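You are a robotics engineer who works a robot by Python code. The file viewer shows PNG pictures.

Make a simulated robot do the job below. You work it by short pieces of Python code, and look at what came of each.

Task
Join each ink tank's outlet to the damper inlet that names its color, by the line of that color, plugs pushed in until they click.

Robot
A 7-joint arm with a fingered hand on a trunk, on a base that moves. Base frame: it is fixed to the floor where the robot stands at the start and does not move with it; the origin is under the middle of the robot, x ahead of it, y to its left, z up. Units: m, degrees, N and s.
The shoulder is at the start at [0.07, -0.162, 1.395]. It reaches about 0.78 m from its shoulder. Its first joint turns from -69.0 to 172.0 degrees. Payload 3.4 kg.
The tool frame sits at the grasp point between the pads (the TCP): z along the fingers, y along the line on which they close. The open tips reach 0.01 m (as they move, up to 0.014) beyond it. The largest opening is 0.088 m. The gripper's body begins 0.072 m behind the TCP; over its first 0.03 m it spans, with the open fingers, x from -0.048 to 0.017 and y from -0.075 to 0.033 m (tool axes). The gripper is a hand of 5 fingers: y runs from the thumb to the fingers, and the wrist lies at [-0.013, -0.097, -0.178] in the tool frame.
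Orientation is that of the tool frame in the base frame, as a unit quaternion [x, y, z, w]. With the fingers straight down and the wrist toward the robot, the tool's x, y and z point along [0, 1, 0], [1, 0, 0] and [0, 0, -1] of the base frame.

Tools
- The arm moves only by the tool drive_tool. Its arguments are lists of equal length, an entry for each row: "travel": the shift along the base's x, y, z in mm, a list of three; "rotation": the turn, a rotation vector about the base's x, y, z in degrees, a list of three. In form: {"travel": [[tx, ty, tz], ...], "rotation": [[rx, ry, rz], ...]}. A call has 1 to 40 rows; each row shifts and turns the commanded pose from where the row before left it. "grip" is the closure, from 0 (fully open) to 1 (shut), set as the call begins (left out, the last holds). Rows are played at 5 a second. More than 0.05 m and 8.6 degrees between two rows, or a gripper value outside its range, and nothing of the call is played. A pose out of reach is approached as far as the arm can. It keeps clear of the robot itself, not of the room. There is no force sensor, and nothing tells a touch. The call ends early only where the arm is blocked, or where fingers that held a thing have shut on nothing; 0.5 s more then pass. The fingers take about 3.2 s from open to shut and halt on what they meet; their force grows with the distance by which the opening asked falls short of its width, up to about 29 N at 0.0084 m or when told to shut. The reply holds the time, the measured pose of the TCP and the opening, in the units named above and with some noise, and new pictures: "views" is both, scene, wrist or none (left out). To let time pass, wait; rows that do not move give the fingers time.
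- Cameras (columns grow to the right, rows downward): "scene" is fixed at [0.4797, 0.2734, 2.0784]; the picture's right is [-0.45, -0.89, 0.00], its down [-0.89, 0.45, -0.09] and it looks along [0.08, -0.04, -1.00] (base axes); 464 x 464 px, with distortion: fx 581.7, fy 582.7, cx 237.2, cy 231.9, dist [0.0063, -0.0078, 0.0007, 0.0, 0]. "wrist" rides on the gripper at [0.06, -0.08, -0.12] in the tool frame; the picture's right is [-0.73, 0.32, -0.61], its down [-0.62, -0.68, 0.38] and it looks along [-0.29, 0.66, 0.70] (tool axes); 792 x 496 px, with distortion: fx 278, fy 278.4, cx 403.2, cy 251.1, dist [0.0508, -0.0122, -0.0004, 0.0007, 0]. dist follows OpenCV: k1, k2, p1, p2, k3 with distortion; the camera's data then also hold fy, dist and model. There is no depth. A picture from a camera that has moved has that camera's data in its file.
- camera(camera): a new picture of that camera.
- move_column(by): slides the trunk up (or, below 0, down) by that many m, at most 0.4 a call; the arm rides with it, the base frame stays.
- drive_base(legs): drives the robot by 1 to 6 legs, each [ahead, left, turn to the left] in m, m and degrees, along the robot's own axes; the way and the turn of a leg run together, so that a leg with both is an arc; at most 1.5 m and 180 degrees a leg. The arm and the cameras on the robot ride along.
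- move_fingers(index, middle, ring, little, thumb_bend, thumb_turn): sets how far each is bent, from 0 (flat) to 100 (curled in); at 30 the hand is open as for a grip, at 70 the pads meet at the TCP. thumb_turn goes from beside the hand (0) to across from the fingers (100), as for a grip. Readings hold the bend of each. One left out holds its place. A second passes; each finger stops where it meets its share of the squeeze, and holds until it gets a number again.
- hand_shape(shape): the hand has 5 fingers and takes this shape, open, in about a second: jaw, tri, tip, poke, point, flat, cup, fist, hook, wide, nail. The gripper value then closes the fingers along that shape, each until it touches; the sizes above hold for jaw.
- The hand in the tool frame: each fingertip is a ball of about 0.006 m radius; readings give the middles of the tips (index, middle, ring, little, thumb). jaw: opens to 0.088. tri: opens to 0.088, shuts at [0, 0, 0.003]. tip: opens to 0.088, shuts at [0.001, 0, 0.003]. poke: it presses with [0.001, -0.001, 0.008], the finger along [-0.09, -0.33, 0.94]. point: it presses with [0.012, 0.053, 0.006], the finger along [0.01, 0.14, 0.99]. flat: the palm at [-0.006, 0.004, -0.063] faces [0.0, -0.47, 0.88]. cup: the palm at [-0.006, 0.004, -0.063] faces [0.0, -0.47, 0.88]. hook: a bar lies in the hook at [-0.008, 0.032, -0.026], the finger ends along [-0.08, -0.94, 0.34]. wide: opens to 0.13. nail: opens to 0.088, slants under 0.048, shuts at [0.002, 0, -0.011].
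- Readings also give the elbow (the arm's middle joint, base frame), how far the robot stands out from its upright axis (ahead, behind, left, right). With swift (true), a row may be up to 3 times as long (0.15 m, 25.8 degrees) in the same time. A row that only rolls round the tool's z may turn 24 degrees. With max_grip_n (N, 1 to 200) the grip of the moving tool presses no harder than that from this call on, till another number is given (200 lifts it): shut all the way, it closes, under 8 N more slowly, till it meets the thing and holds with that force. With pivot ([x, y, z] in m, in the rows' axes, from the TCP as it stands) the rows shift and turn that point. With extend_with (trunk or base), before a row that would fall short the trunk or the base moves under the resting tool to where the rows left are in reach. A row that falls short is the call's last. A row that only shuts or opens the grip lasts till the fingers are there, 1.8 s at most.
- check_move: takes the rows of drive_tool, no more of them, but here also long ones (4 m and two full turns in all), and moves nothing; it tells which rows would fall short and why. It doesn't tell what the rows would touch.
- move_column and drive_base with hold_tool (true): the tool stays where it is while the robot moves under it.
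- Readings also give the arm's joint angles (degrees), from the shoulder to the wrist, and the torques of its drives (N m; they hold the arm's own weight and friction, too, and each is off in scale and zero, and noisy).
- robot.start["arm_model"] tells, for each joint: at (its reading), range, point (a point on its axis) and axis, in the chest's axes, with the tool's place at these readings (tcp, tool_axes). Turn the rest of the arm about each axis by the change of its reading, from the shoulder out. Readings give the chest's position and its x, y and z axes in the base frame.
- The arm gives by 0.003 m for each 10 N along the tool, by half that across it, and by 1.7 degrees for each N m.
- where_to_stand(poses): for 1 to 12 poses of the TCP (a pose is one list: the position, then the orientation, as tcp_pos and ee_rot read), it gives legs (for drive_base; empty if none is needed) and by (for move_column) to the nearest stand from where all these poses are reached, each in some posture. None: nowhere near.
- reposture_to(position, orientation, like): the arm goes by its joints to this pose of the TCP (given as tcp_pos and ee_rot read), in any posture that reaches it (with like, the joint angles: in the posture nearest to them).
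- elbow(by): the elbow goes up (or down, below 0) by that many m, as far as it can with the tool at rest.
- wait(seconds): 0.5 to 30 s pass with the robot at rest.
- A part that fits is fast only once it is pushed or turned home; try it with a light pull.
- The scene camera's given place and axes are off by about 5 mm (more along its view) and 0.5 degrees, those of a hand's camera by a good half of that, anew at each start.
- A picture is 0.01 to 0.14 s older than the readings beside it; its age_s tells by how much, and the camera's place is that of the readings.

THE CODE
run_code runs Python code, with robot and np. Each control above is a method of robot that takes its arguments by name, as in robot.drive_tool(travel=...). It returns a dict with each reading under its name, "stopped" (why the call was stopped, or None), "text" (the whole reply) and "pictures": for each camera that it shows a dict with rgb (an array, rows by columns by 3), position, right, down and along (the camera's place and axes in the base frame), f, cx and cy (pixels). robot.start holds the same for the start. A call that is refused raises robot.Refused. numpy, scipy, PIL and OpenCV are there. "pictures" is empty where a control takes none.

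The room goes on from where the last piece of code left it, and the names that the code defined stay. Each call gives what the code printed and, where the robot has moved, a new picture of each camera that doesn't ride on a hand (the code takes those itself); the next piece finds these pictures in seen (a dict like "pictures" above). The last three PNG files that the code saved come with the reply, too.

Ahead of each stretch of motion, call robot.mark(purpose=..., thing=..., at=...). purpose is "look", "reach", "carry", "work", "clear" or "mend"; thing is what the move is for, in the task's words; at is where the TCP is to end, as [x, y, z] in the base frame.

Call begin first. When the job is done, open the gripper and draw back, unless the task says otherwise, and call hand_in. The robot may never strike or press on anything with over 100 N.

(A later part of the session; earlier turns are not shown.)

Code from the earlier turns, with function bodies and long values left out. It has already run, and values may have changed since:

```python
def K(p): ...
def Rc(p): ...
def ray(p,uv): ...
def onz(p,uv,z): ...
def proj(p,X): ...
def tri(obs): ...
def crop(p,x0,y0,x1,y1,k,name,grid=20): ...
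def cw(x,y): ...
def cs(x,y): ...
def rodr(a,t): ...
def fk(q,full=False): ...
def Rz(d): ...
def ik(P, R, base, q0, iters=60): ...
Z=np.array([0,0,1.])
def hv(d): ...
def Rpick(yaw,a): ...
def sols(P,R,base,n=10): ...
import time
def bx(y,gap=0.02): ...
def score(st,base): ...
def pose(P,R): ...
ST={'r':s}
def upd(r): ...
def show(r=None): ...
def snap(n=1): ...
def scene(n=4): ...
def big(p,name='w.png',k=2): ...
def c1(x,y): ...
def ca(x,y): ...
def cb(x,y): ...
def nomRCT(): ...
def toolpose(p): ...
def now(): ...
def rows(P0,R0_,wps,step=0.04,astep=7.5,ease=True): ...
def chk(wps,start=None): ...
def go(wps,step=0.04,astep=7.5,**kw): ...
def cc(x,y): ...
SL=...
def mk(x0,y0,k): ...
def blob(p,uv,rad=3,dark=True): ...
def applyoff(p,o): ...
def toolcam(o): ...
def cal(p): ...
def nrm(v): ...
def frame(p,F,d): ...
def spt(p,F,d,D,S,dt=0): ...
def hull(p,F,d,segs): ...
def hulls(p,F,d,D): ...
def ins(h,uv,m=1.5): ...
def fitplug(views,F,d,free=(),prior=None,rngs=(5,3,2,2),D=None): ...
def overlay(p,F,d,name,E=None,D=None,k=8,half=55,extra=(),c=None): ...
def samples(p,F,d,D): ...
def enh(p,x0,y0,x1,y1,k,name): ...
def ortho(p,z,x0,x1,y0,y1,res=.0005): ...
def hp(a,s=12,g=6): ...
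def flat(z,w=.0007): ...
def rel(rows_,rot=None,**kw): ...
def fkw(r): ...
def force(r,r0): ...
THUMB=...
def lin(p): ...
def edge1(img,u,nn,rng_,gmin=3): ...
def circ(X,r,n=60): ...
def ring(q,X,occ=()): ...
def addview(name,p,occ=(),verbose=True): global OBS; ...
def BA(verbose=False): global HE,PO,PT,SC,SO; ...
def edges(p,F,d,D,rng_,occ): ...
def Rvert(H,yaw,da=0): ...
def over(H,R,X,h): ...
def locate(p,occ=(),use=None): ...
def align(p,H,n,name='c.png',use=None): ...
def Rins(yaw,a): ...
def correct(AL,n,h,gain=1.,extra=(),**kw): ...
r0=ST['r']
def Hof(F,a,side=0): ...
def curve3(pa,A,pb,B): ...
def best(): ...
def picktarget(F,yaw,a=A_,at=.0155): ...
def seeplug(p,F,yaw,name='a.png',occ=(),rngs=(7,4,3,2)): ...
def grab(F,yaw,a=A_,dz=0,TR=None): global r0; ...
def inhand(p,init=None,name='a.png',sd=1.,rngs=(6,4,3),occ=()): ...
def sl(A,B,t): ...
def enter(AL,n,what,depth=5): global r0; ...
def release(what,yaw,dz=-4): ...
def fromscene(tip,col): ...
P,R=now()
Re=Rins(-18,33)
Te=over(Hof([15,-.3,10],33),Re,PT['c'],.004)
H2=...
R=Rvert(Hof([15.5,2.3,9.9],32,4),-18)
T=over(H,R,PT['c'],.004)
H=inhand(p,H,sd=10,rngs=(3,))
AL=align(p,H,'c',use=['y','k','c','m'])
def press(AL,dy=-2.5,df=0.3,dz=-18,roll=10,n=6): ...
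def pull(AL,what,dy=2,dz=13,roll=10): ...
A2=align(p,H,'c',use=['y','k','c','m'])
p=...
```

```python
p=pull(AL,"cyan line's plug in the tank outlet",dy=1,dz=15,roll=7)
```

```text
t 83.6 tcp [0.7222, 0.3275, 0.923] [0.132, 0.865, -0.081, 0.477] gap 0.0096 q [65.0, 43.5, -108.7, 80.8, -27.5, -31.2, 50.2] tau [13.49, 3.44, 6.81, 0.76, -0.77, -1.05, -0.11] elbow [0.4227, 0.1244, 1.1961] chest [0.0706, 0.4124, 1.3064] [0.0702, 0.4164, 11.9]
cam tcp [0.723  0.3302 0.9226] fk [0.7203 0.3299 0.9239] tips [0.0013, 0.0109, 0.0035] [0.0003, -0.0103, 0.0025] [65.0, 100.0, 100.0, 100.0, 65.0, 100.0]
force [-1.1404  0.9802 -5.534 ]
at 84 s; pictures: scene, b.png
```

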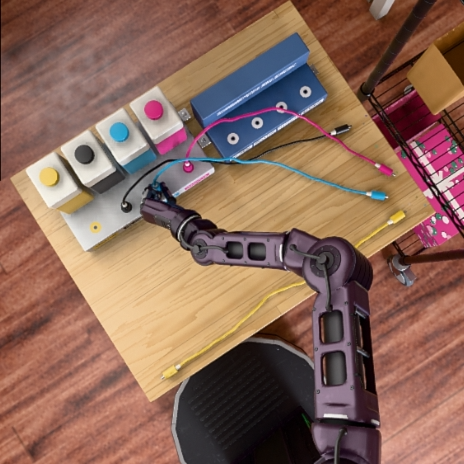

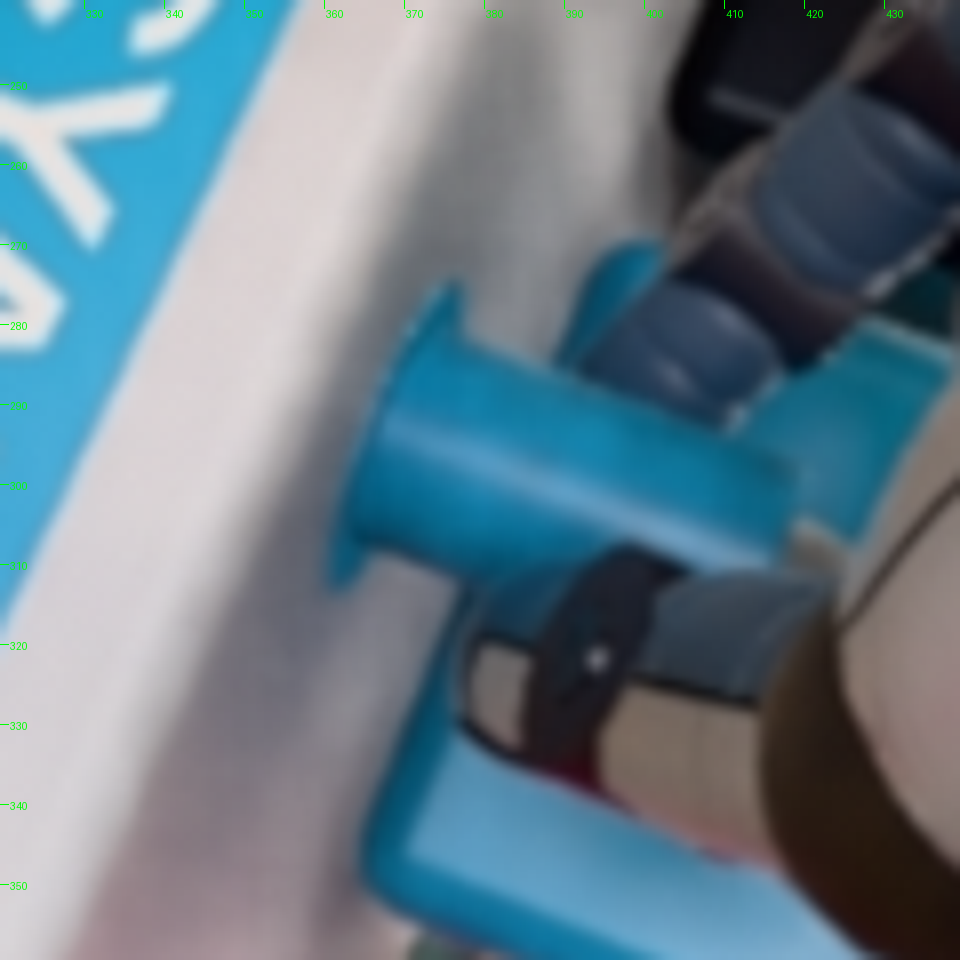

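```python
Fy,yaw=fromscene(*SL['y']);T,R=picktarget(Fy,96.5)
wp=release("cyan line's plug in the tank outlet",-15);R0_=wp[0][1];wp[1]=(wp[1][0],sl(R0_,R,.12))
p=go(wp,step=.03);big(p)
wp=[([.51,.42,.97],sl(R0_,R,.7)),(T+Z*.035,R),(T+Z*.014,R)];c=chk(wp+[(T,R)]);assert 'would fall short' not in c
robot.mark(purpose='reach',thing="yellow line's left plug",at=T.tolist())
p=go(wp);Fy,yaw=seeplug(p,Fy,96.5)
```

```text
t 84.9 tcp [0.722, 0.3288, 0.921] [0.132, 0.865, -0.082, 0.477] gap 0.0335 q [64.4, 43.2, -108.2, 80.1, -28.3, -31.1, 50.6] tau [9.83, 3.43, 4.59, 1.4, -0.27, -0.2, 0.06] elbow [0.4196, 0.128, 1.1935] chest [0.0695, 0.4125, 1.3068] [0.0702, 0.4164, 11.8]
3 rows; err mm [ 0.9 -0.2 -0.5] deg [-0.15 -0.09 -0.02]
t 86.2 tcp [0.6533, 0.3464, 0.9501] [0.209, 0.888, -0.049, 0.406] gap 0.0331 q [66.7, 50.3, -107.6, 102.7, -13.7, -43.9, 46.7] tau [9.13, 2.63, 4.81, 1.99, -0.43, 0.05, 0.04] elbow [0.4095, 0.0943, 1.213] chest [0.0695, 0.4124, 1.3068] [0.0702, 0.4164, 11.8]
every row is in reach
fingertips at the last pose, as now bent (base frame): [[0.399, 0.475, 0.866], [0.377, 0.441, 0.898], [0.376, 0.426, 0.896], [0.376, 0.415, 0.894], [0.354, 0.469, 0.867]]
15 rows; err mm [-1.3  1.1  0.5] deg [-0.06 -0.04 -0.21]
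t 89.7 tcp [0.3747, 0.4711, 0.8827] [0.636, 0.711, 0.199, -0.224] gap 0.0331 q [27.1, 45.0, -92.1, 124.5, -21.3, -57.4, 122.8] tau [4.21, 4.84, 2.64, 6.0, -0.5, 0.23, 0.03] elbow [0.3173, 0.098, 1.0925] chest [0.0696, 0.4127, 1.3047] [0.0702, 0.4164, 11.8]
plug [0.3748 0.4877 0.8697] 96.7 0.16 46
at 90 s; pictures: scene, w.png, a.png
```

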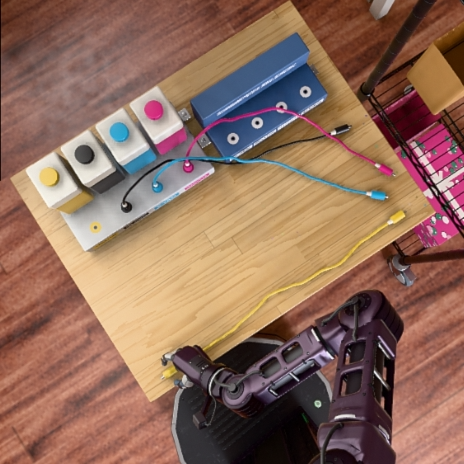

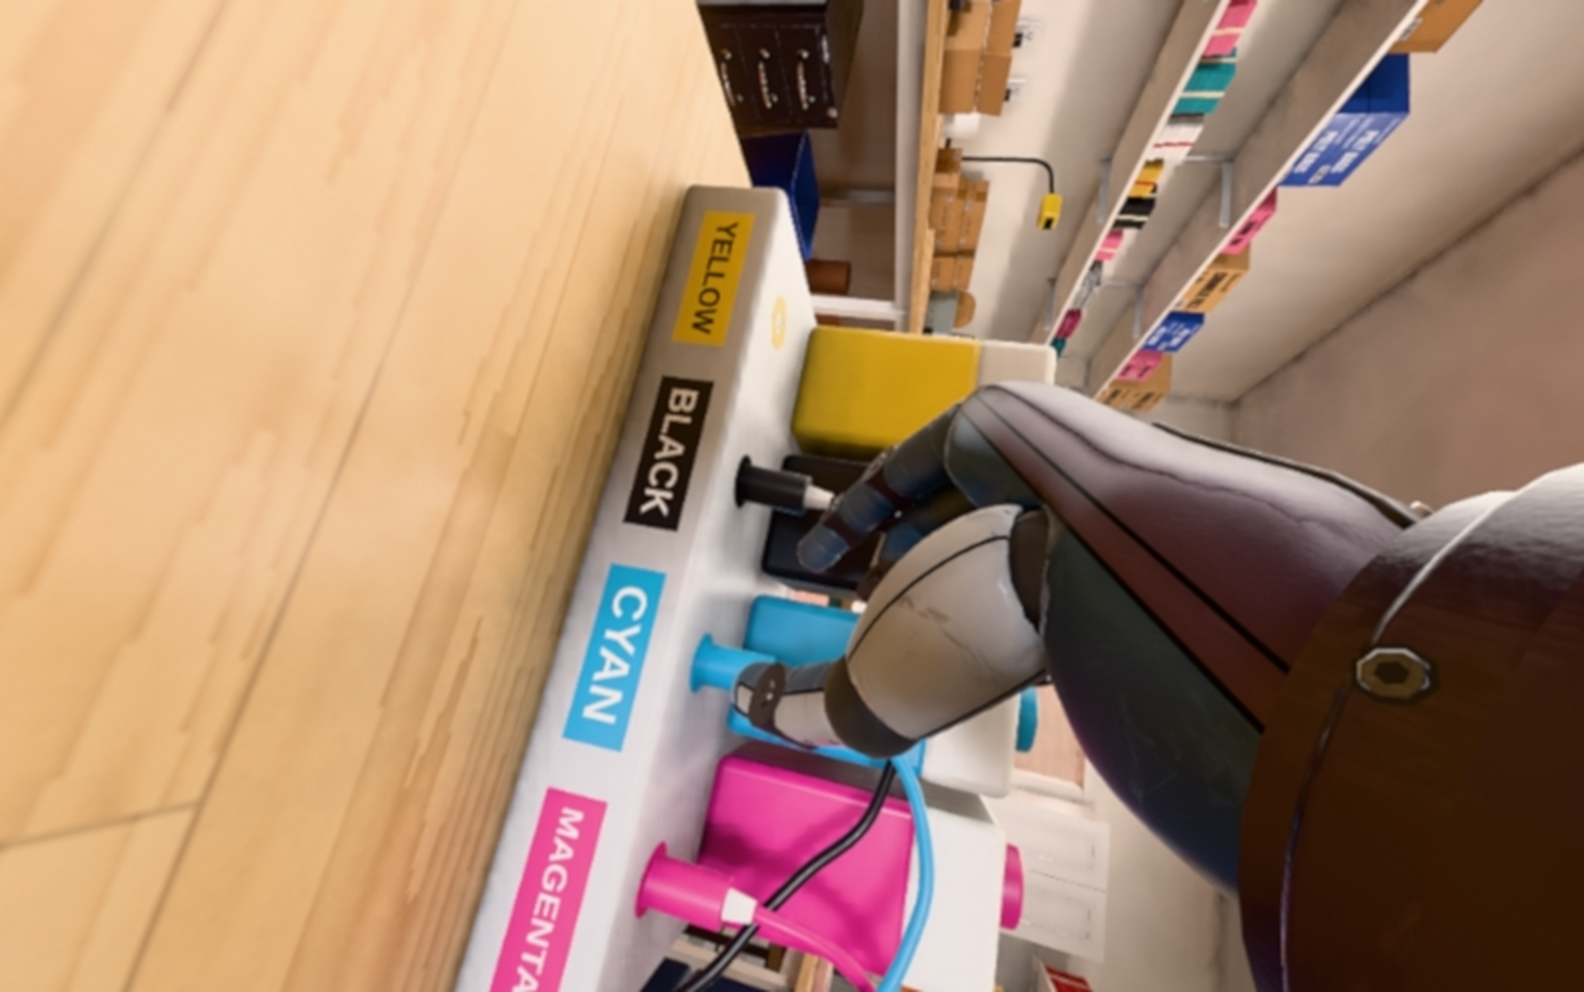

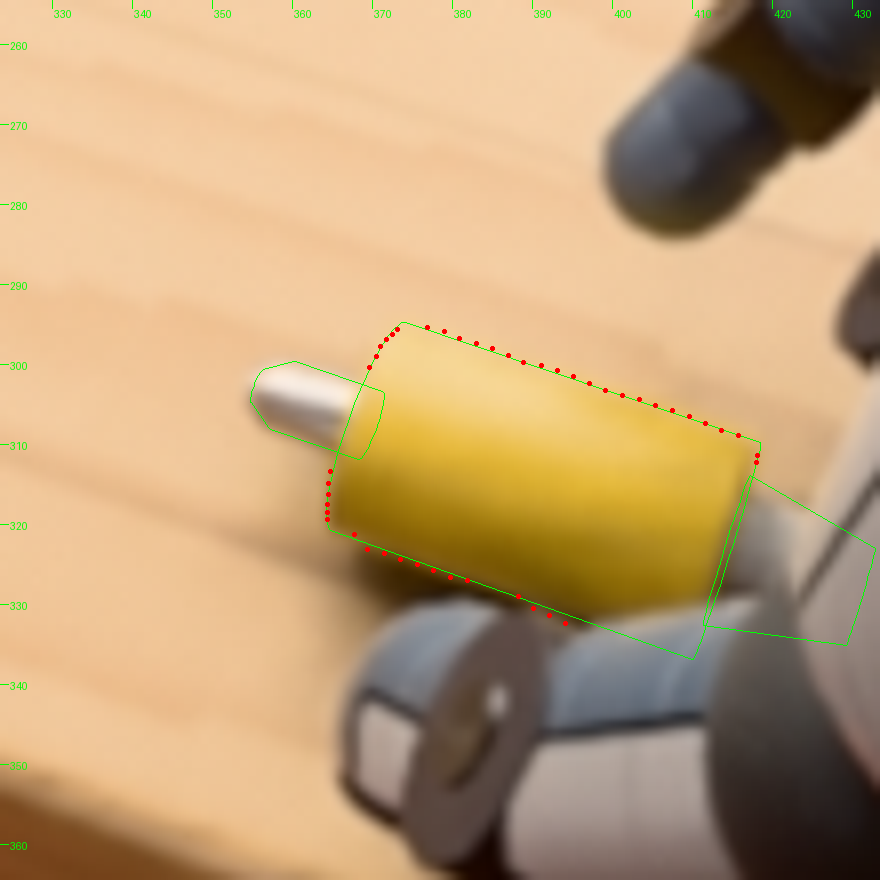

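```python
p=grab(Fy,yaw);H=inhand(p,name='b.png')
assert ST['r']['finger_gap']>.009
P,R=now();Re=Rins(-15,33);Te=over(Hof([15,-.3,10],33),Re,PT['y'],.004)
wp=[(P+[.006,0,.03],R),([.50,.475,.945],sl(R,Re,.15)),([.60,.475,.97],sl(R,Re,.65)),(Te-hv(-10)*.02+Z*.008,Re),(Te,Re)];c=chk(wp+[(Te-Z*.02,Re)]);assert 'would fall short' not in c
robot.mark(purpose='carry',thing="yellow line's left plug to the yellow tank's outlet",at=Te.tolist())
wp[-1]=(Te+Z*.003,Re)
p=go(wp,max_grip_n=18);big(p);print(ST['r']['fingertips'][0],ST['r']['fingertips'][4]);H=inhand(p,H,sd=4);AL=align(p,H,'y')
```

```text
[  1.5124  -1.6429 -14.4033] force [-1.7981 -2.2514  6.4788] [0.3765, 0.4693, 0.8697]
t 92.4 tcp [0.3769, 0.469, 0.8699] [0.633, 0.713, 0.199, -0.225] gap 0.0081 q [26.2, 45.1, -91.7, 121.6, -22.6, -54.1, 123.8] tau [3.55, 5.41, 1.8, 4.45, -0.05, 0.07, -0.02] elbow [0.313, 0.1011, 1.0924] chest [0.0693, 0.4125, 1.3047] [0.0702, 0.4164, 11.9]
cam tcp [0.3786 0.4692 0.8702] fk [0.378  0.4699 0.8704] tips [0.0013, 0.0099, 0.0041] [0.0007, -0.0143, 0.0025] [65.0, 97.0, 98.0, 99.0, 64.0, 100.0]
force [-0.5358 -1.1525  5.3007]
in hand F [16.2 -2.4 11.2] a 34.8 side 0.0 pinch at 17.1 off [-0.1 -0.2  0.1] my -2.2 e 0.06 40 rb 8.00 Lb 27.4
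Traceback (most recent call last):
  File "code63", line 3, in <module>
    assert ST['r']['finger_gap']>.009
           ^^^^^^^^^^^^^^^^^^^^^^^^^^
AssertionError
at 92 s; pictures: scene, b.png
```

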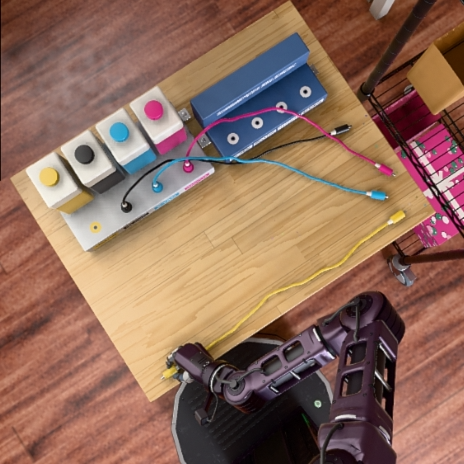

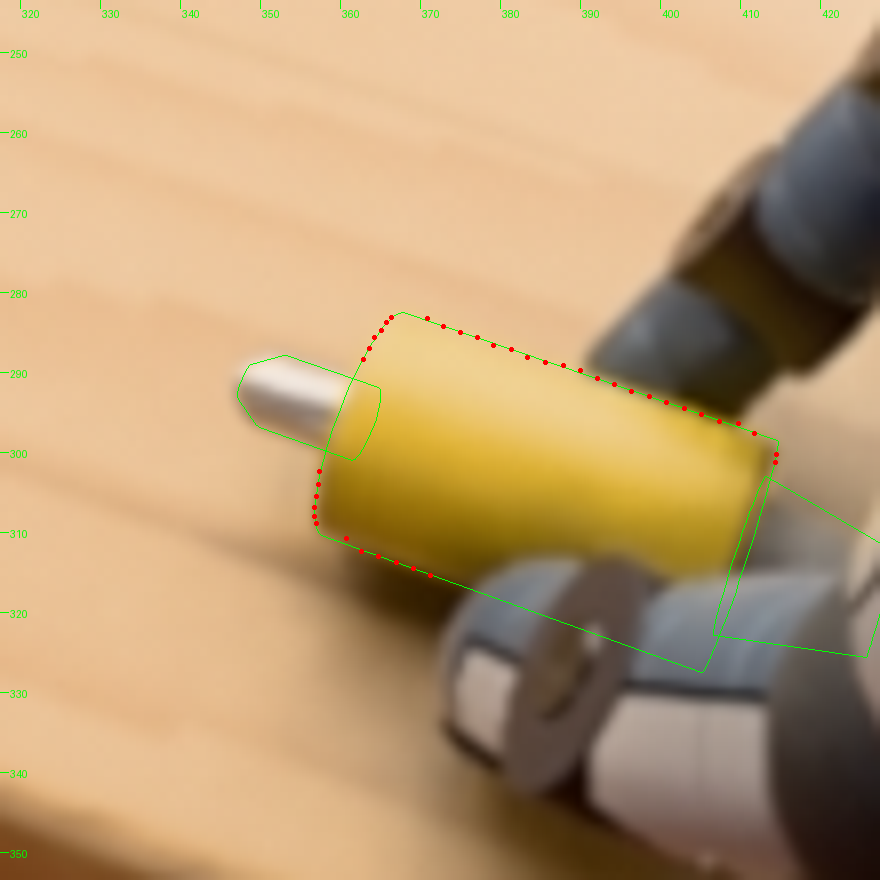

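```python
P,R=now();Re=Rins(-15,33);Te=over(Hof([16.6,-2,10.6],33),Re,PT['y'],.004)
wp=[(P+[.006,0,.03],R),([.50,.475,.945],sl(R,Re,.15)),([.60,.475,.97],sl(R,Re,.65)),(Te-hv(-10)*.02+Z*.008,Re),(Te+Z*.003,Re)];c=chk(wp+[(Te-Z*.02,Re)]);assert 'would fall short' not in c
robot.mark(purpose='carry',thing="yellow line's left plug to the yellow tank's outlet",at=Te.tolist())
p=go(wp,max_grip_n=20);big(p);print(ST['r']['fingertips'][0],ST['r']['fingertips'][4]);H=inhand(p,H,sd=4);AL=align(p,H,'y')
```

```text
every row is in reach
fingertips at the last pose, as now bent (base frame): [[0.712, 0.487, 0.914], [0.673, 0.484, 0.947], [0.674, 0.481, 0.962], [0.676, 0.479, 0.972], [0.705, 0.464, 0.915]]
19 rows; err mm [ 0.   0.7 -1.3] deg [ 0.17 -0.05  0.2 ]
t 96.8 tcp [0.7085, 0.478, 0.9409] [0.114, 0.871, -0.061, 0.475] gap 0.0063 q [72.9, 23.9, -117.5, 79.1, -12.1, -41.8, 47.5] tau [11.28, 1.52, 4.7, 1.22, -0.42, -0.27, 0.08] elbow [0.4603, 0.2283, 1.2078] chest [0.0707, 0.415, 1.304] [0.0702, 0.4164, 11.8]
[0.001, 0.0095, 0.0042] [-0.0001, -0.0131, 0.0014]
in hand F [20.1 -3.   8.2] a 21.1 side -4.7 pinch at 19.2 off [ 0.1  0.4 -0.1] my -1.8 e 0.09 42 rb 7.92 Lb 27.8
rings ['y', 'k'] corr [-0.13  1.23 -0.15] [ 0.   -0.03 -0.1 ] res [-0.36 -0.09  0.26  0.1 ]
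tip - socket mm [-5.5 -0.6  4.6] lean deg [-12.5  -1.4]
at 97 s; pictures: scene, w.png, a.png, c.png
```

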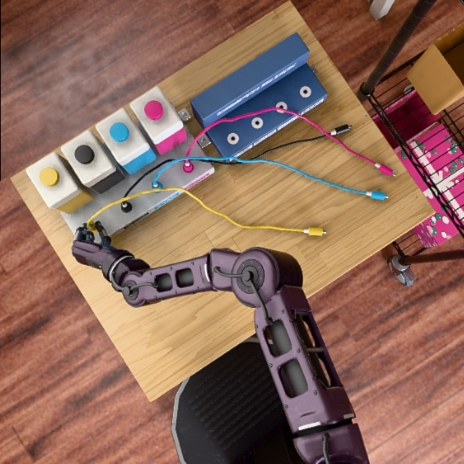

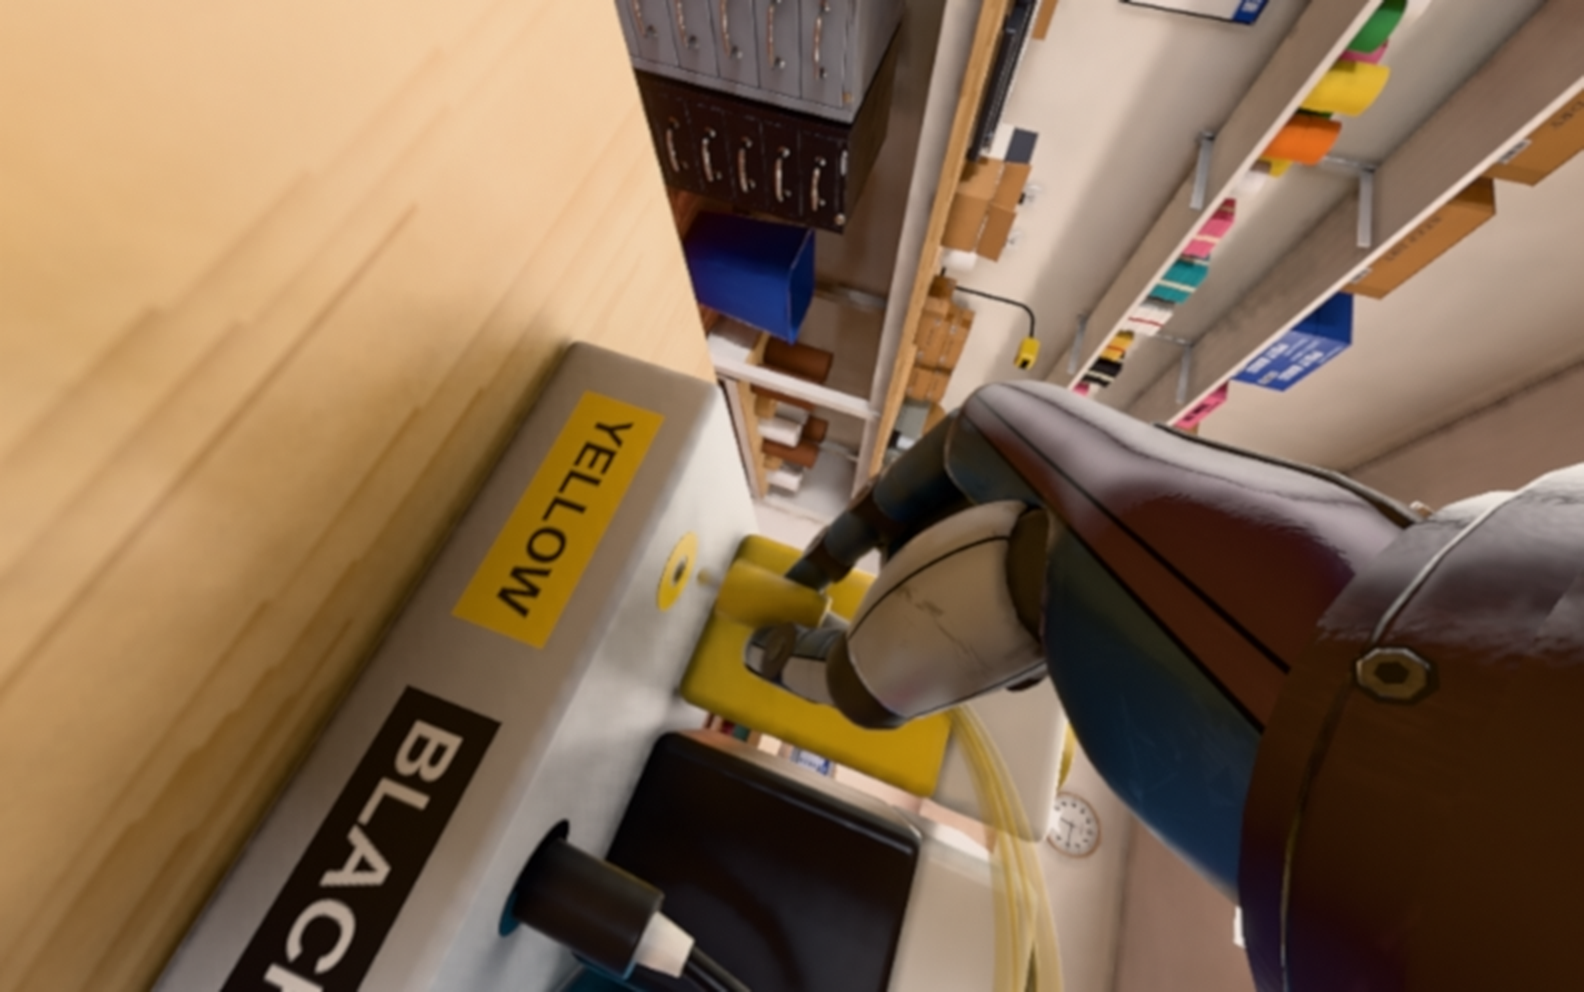

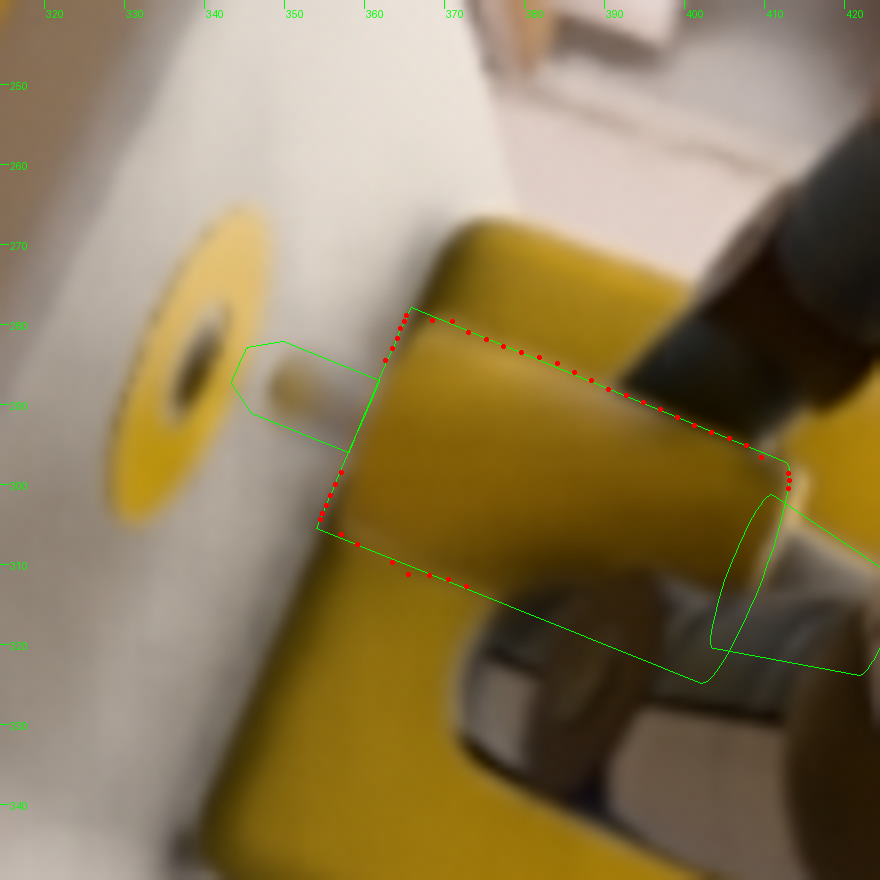

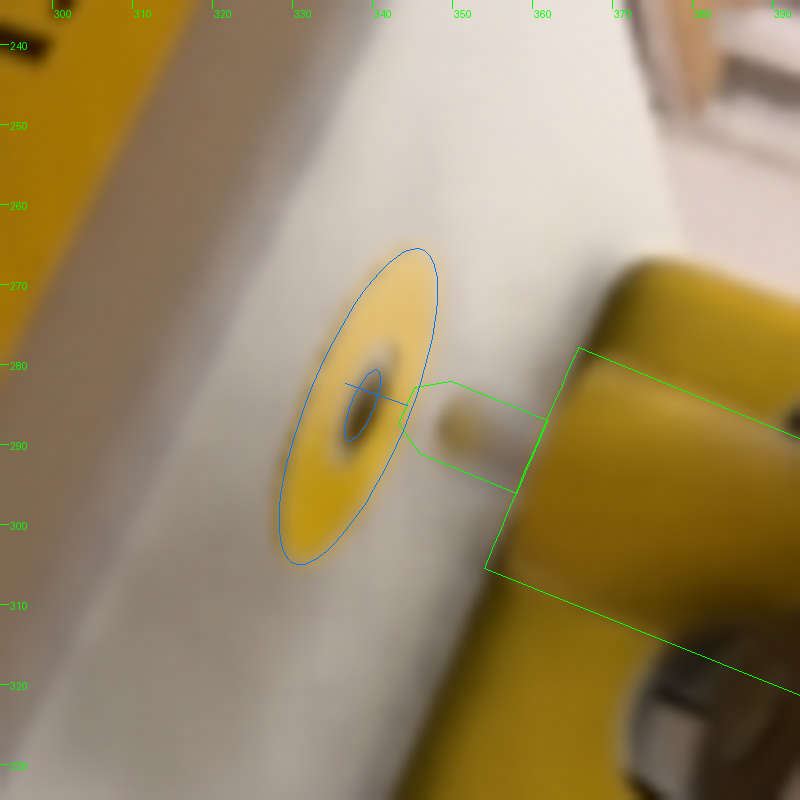

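```python
time.sleep(1.0);p=snap(3)
def inhand2(p,H0,at,sd=3,name='a.png',rngs=(2,1.5,1.5),my=None,occ=()):
    q=toolcam(HE);q['rgb']=p['rgb'];my=p['tips'][[0,4]].mean(0)[1] if my is None else my;m=np.array([.0022,my,.0014])
    def pr(F,d):
        v=m-F;s_=-v@d;v=v-d*(v@d);return np.r_[np.tile(np.r_[v/np.array([.0006,.0007,.0006]),d[1]/np.radians(sd),(s_-at)/.0003]/2,8)]
    F,d,D,E,e=fitplug([(q,[THUMB]+list(occ))],H0[0],H0[1],prior=pr,rngs=rngs)
    print('in hand F',(F*1000).round(1),'a %.1f side %.1f pinch at %.1f'%(np.degrees(np.arctan2(d[2],d[0])),np.degrees(np.arcsin(d[1])),(F-m)@d*1000),'e %.2f'%e,len(E[0]))
    overlay(q,F,d,name,E[0],D);return F,d
def Hguess(a,side,at,my): d=Hof([0,0,0],a,side)[1];return np.array([.0022,my,.0014])+d*at,d
H=inhand2(p,Hguess(29,0,.0171,-.002),.0171,my=-.002);AL=align(p,H,'y',use=['y'])
```

```text
in hand F [17.7 -0.4  9.1] a 29.4 side 3.2 pinch at 17.3 e 0.16 32
rings ['y'] corr [-0.34  1.11 -0.19] [-0.02 -0.01 -0.  ] res [-0.01  0.03]
tip - socket mm [-1.4  2.1  5.7] lean deg [-2.6  4.2]
at 97 s; pictures: a.png, c.png
```

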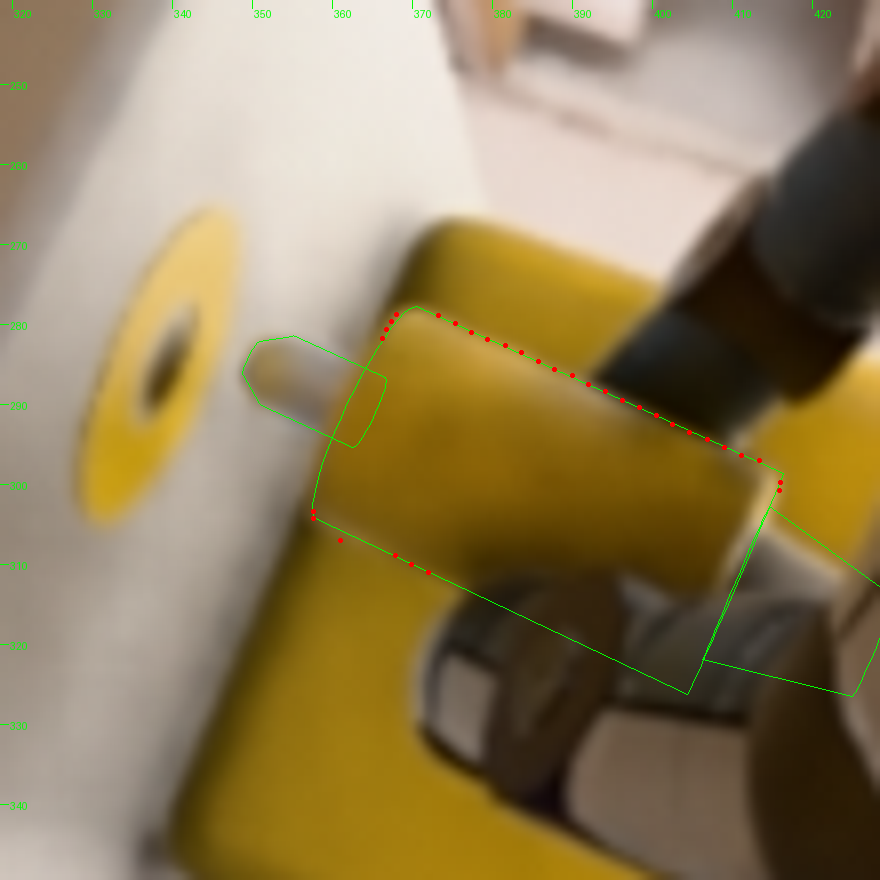

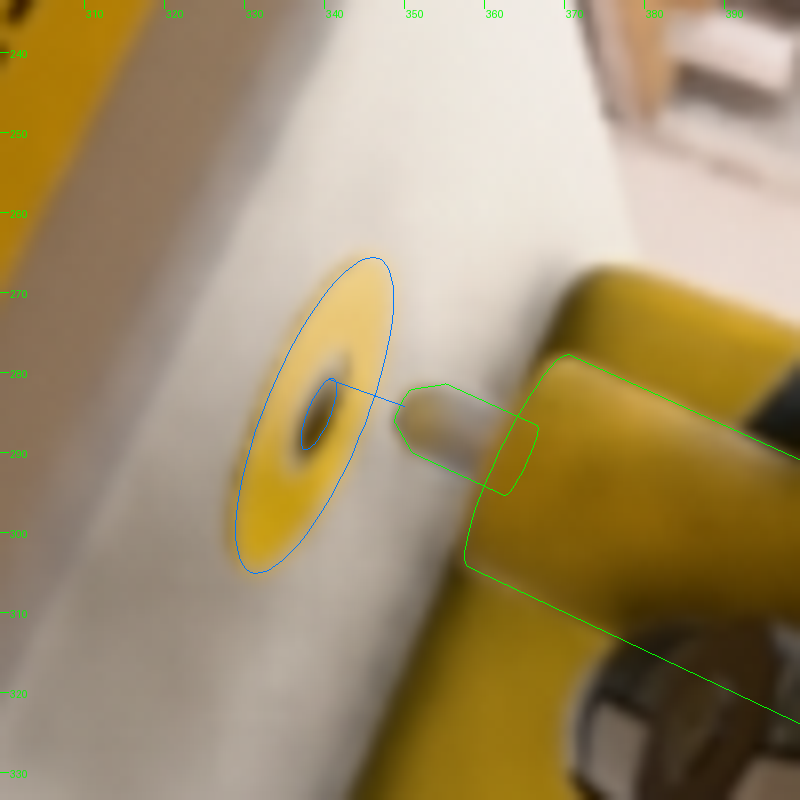

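```python
p=correct(AL,'y',.002,gain=.3);H=inhand2(p,H,.0171,my=-.002);AL=align(p,H,'y',use=['y'])
```

```text
move [ 1.  -1.5 -3.6] [-1.2 -0.8  0. ]
t 98.2 tcp [0.707, 0.476, 0.9383] [0.11, 0.867, -0.068, 0.481] gap 0.009 q [72.5, 23.6, -117.8, 78.6, -12.6, -42.4, 47.1] tau [10.97, 0.33, 4.6, 0.74, -0.36, -0.27, 0.04] elbow [0.4622, 0.2273, 1.2043] chest [0.0706, 0.415, 1.304] [0.0702, 0.4164, 11.8]
cam tcp [0.7083 0.478  0.9374] fk [0.7063 0.4776 0.9392] tips [0.0007, 0.0101, 0.0039] [0.0016, -0.013, 0.0028] [65.0, 100.0, 100.0, 100.0, 64.0, 100.0]
in hand F [17.3 -1.4  9.8] a 30.3 side 0.7 pinch at 17.3 e 0.09 40
rings ['y'] corr [-1.07  1.03 -0.28] [-0.02 -0.02 -0.  ] res [-0.03  0.03]
tip - socket mm [ 0.6 -1.5  1.9] lean deg [-1.7  0.3]
at 99 s; pictures: scene, a.png, c.png
```

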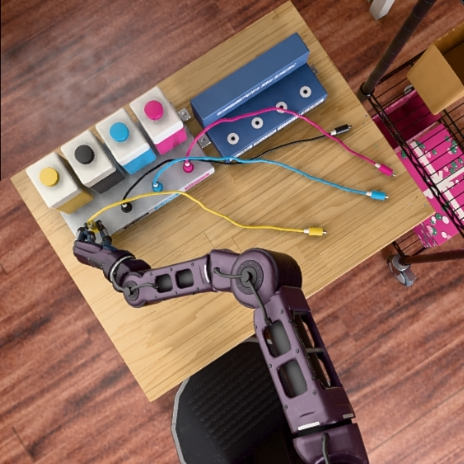

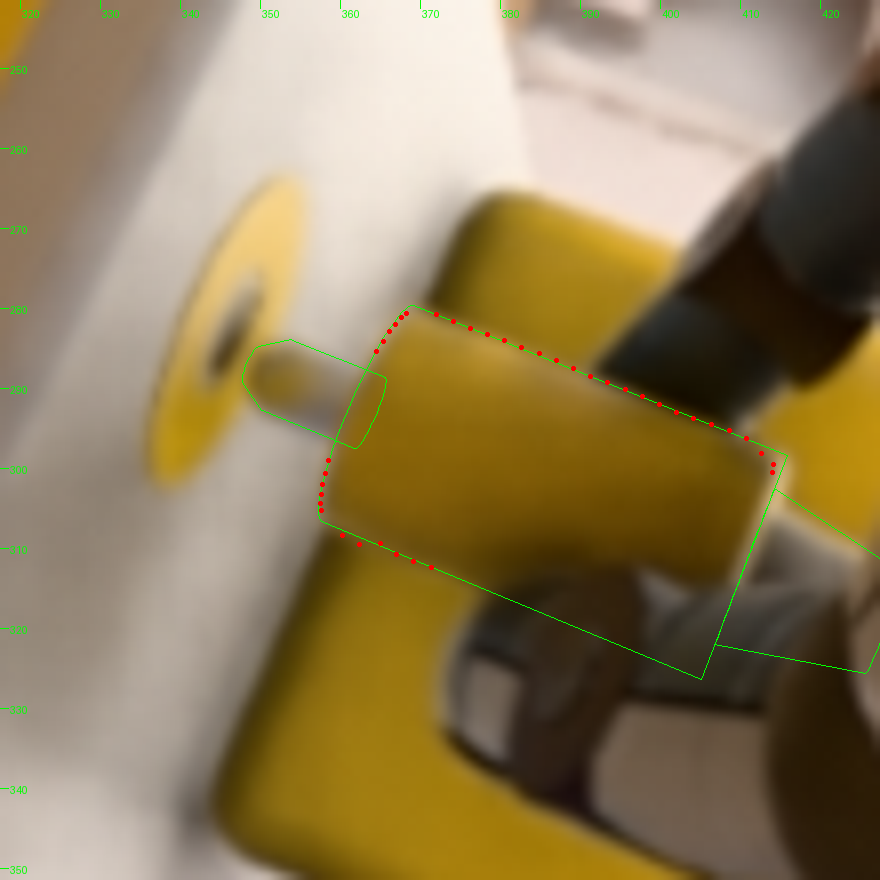

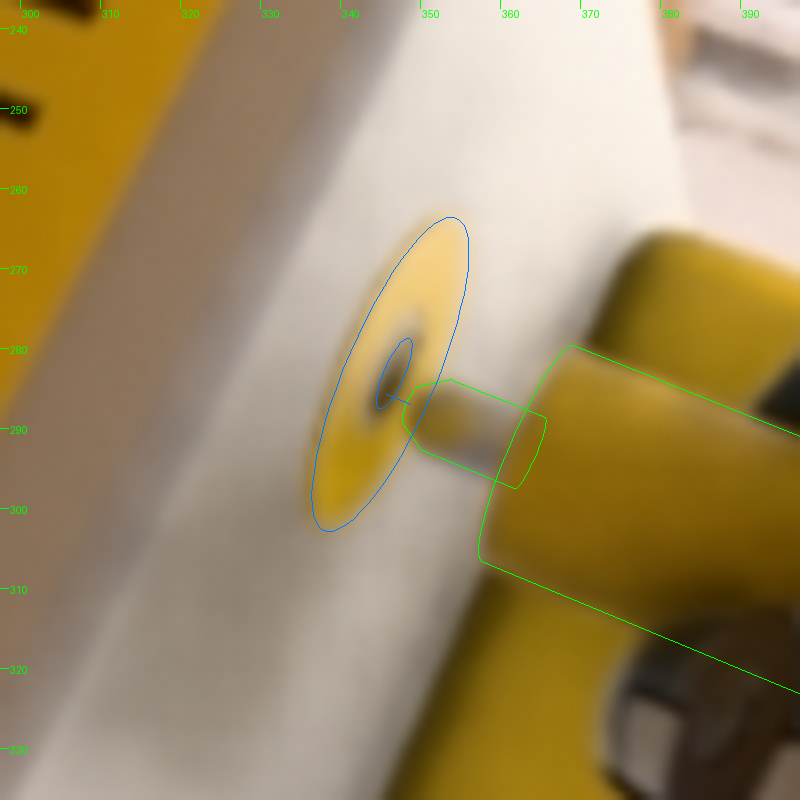

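```python
p=snap(2);H=inhand2(p,H,.0171,my=-.002);AL=align(p,H,'y',use=['y'])
p=enter(AL,'y',"yellow line's left plug into the yellow tank's outlet");A2=align(p,H,'y',use=['y']);crop(p,320,240,440,360,8,'a.png',10)
```

```text
in hand F [17.3 -1.4  9.8] a 30.3 side 0.7 pinch at 17.3 e 0.12 39
rings ['y'] corr [-1.1   1.01 -0.28] [-0.02 -0.02 -0.  ] res [-0.03  0.03]
tip - socket mm [ 0.5 -1.4  1.8] lean deg [-1.7  0.3]
t 100.1 tcp [0.7077, 0.4802, 0.9327] [0.11, 0.868, -0.066, 0.481] gap 0.0076 q [71.4, 22.8, -117.3, 76.8, -13.6, -41.8, 47.6] tau [9.02, 3.63, 2.88, 0.14, 0.14, -0.27, 0.01] elbow [0.462, 0.2356, 1.1949] chest [0.0697, 0.415, 1.3051] [0.0702, 0.4164, 11.9]
cam tcp [0.7074 0.4793 0.9292] fk [0.7074 0.4804 0.9335] tips [0.0091, 0.0095, 0.0027] [0.0003, -0.0108, 0.0018] [64.0, 100.0, 100.0, 100.0, 65.0, 100.0]
force [0.514  3.3114 3.0176]
rings [] corr [0. 0. 0.] [0. 0. 0.] res []
tip - socket mm [-0.7  1.4 -5.6] lean deg [-1.8  0.6]
at 100 s; pictures: scene, c.png, a.png
```

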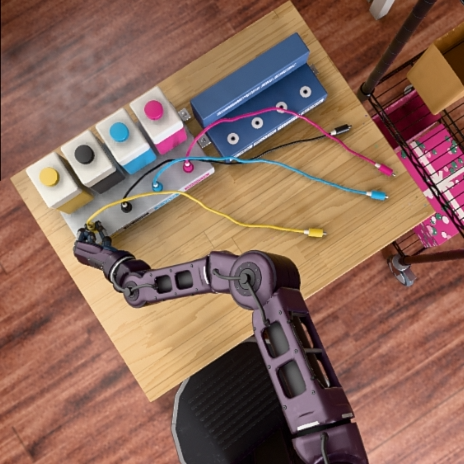

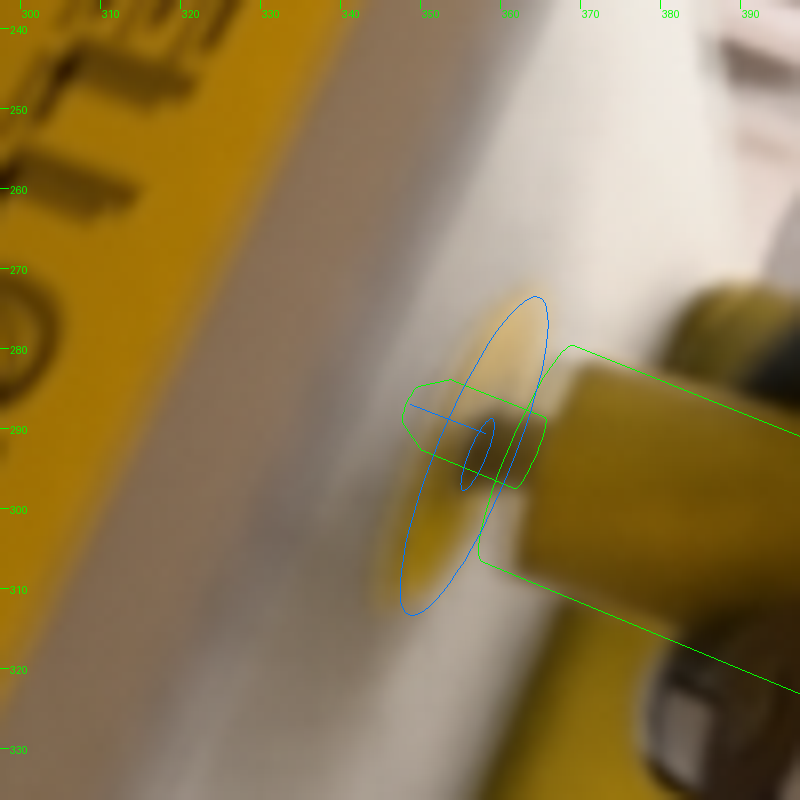

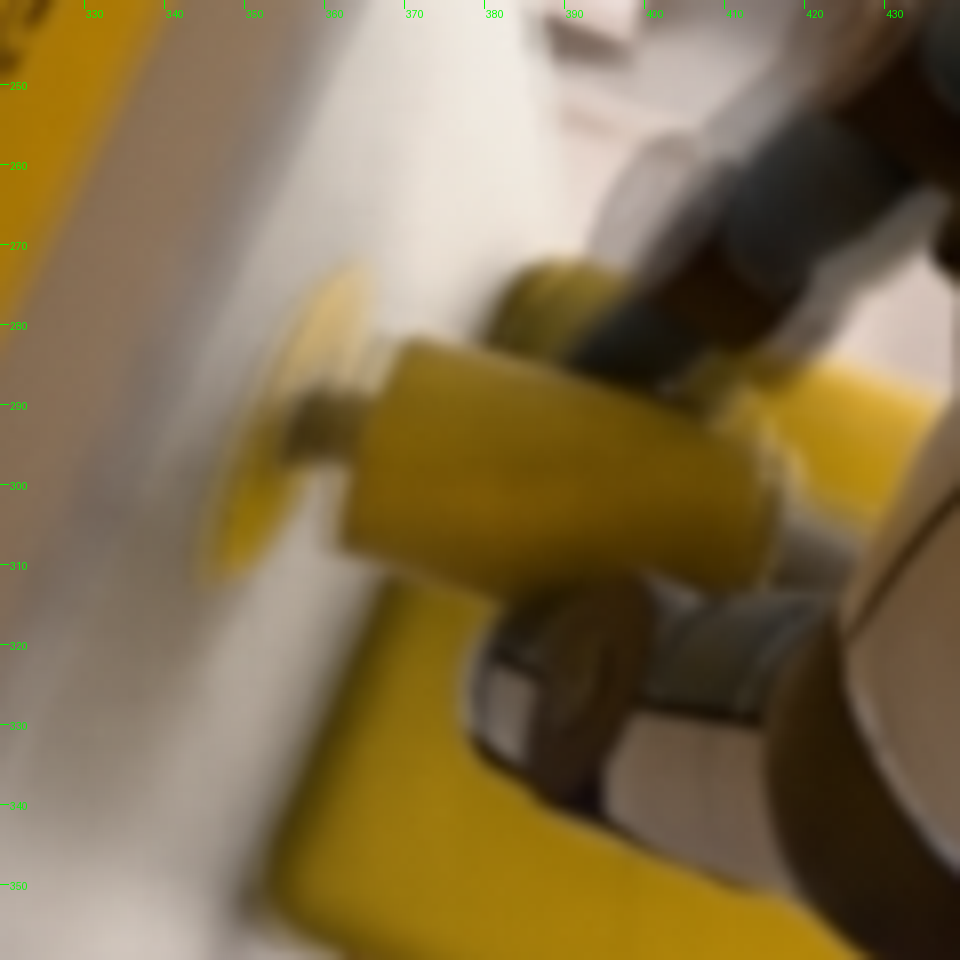

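```python
time.sleep(1.0);p=snap(2);A2=align(p,H,'y',use=['y']);crop(p,320,240,440,360,8,'a.png',10)
```

```text
rings ['y'] corr [-1.64  1.   -0.3 ] [-0.02 -0.02  0.  ] res [-0.04  0.03]
tip - socket mm [ 0.1 -1.4 -5.3] lean deg [-1.8  0.3]
at 101 s; pictures: c.png, a.png
```

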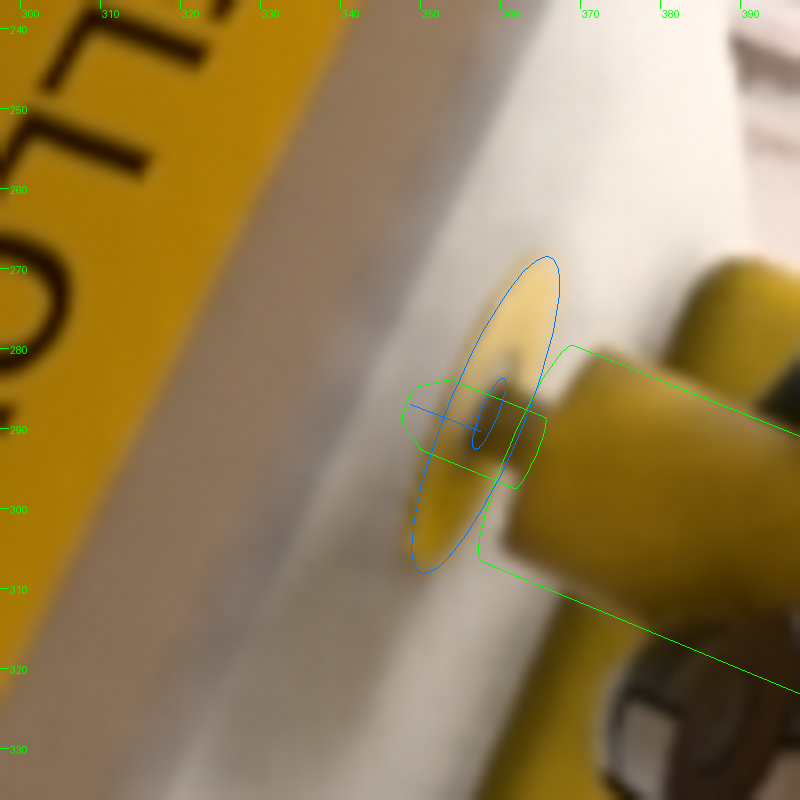

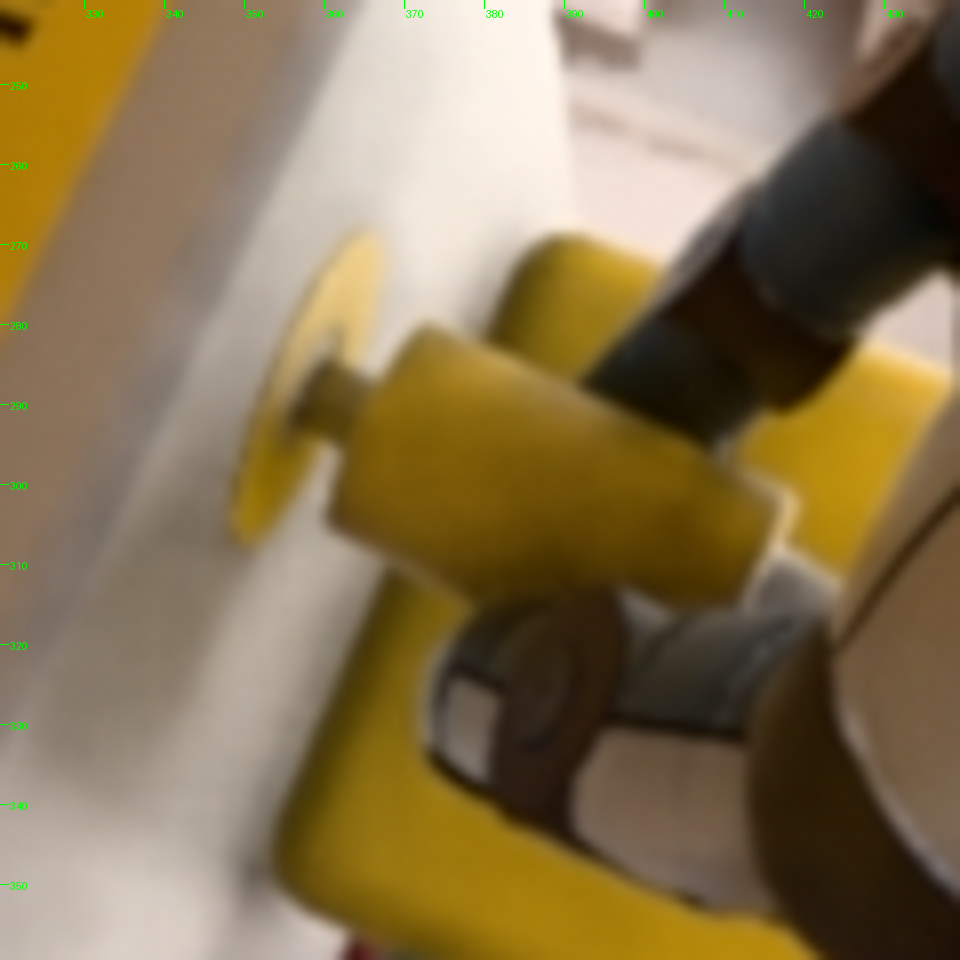

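```python
p=press(AL,dy=0.3,df=.3,dz=-18,roll=6)
```

```text
t 102.4 tcp [0.7076, 0.4775, 0.9201] [0.135, 0.861, -0.022, 0.489] gap 0.0061 q [66.5, 23.1, -114.3, 72.9, -25.5, -40.6, 57.7] tau [3.79, 0.6, 0.63, 1.45, 0.99, 1.59, 0.35] elbow [0.451, 0.2295, 1.1782] chest [0.0671, 0.4123, 1.3057] [0.0702, 0.4164, 11.9]
cam tcp [0.7085 0.479  0.9206] fk [0.7092 0.4806 0.9201] tips [0.0006, 0.0095, 0.0038] [-0.0035, -0.0116, 0.0008] [65.0, 100.0, 100.0, 100.0, 64.0, 100.0]
force [-1.1136 -2.3178 14.6998]
at 102 s; pictures: scene, a.png
```

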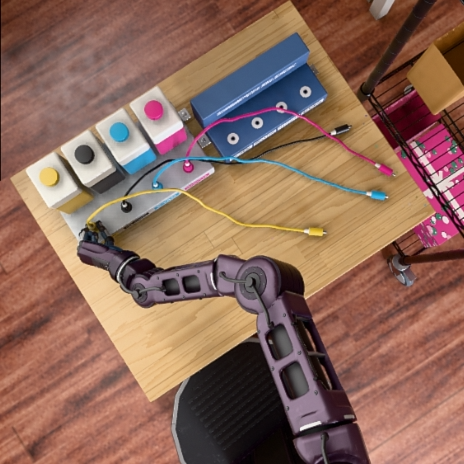

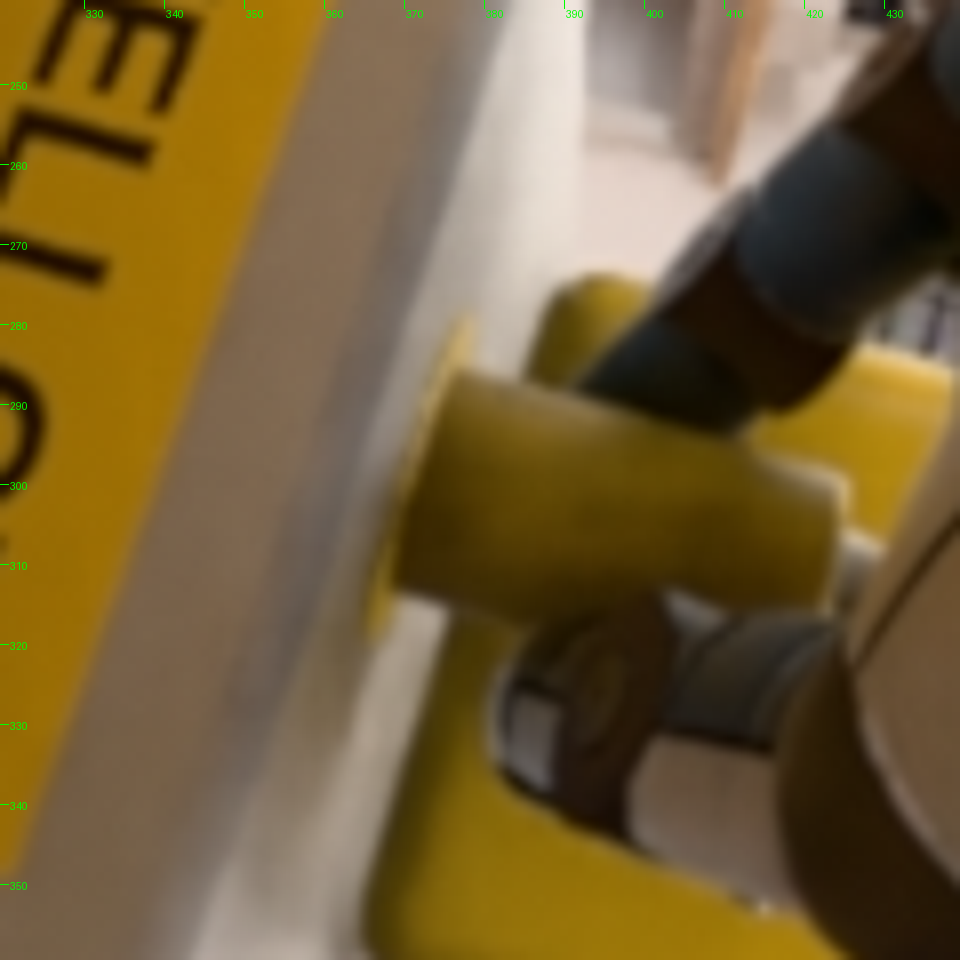

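```python
p=pull(AL,"yellow line's plug in the tank outlet",dy=-.5,dz=14.5,roll=5)
```

```text
t 103.5 tcp [0.7096, 0.4769, 0.924] [0.113, 0.866, -0.064, 0.482] gap 0.0065 q [70.4, 22.6, -117.5, 75.7, -15.7, -41.8, 49.5] tau [12.67, -0.02, 5.37, 2.07, -0.6, -0.25, 0.06] elbow [0.4561, 0.2357, 1.1937] chest [0.0709, 0.4137, 1.3049] [0.0702, 0.4164, 11.8]
cam tcp [0.7093 0.4788 0.9256] fk [0.7071 0.4783 0.9269] tips [0.0006, 0.0095, 0.0038] [0.0021, -0.0113, 0.002] [66.0, 100.0, 100.0, 100.0, 64.0, 100.0]
force [ 5.2123  0.7966 -5.3553]
at 104 s; pictures: scene, b.png
```

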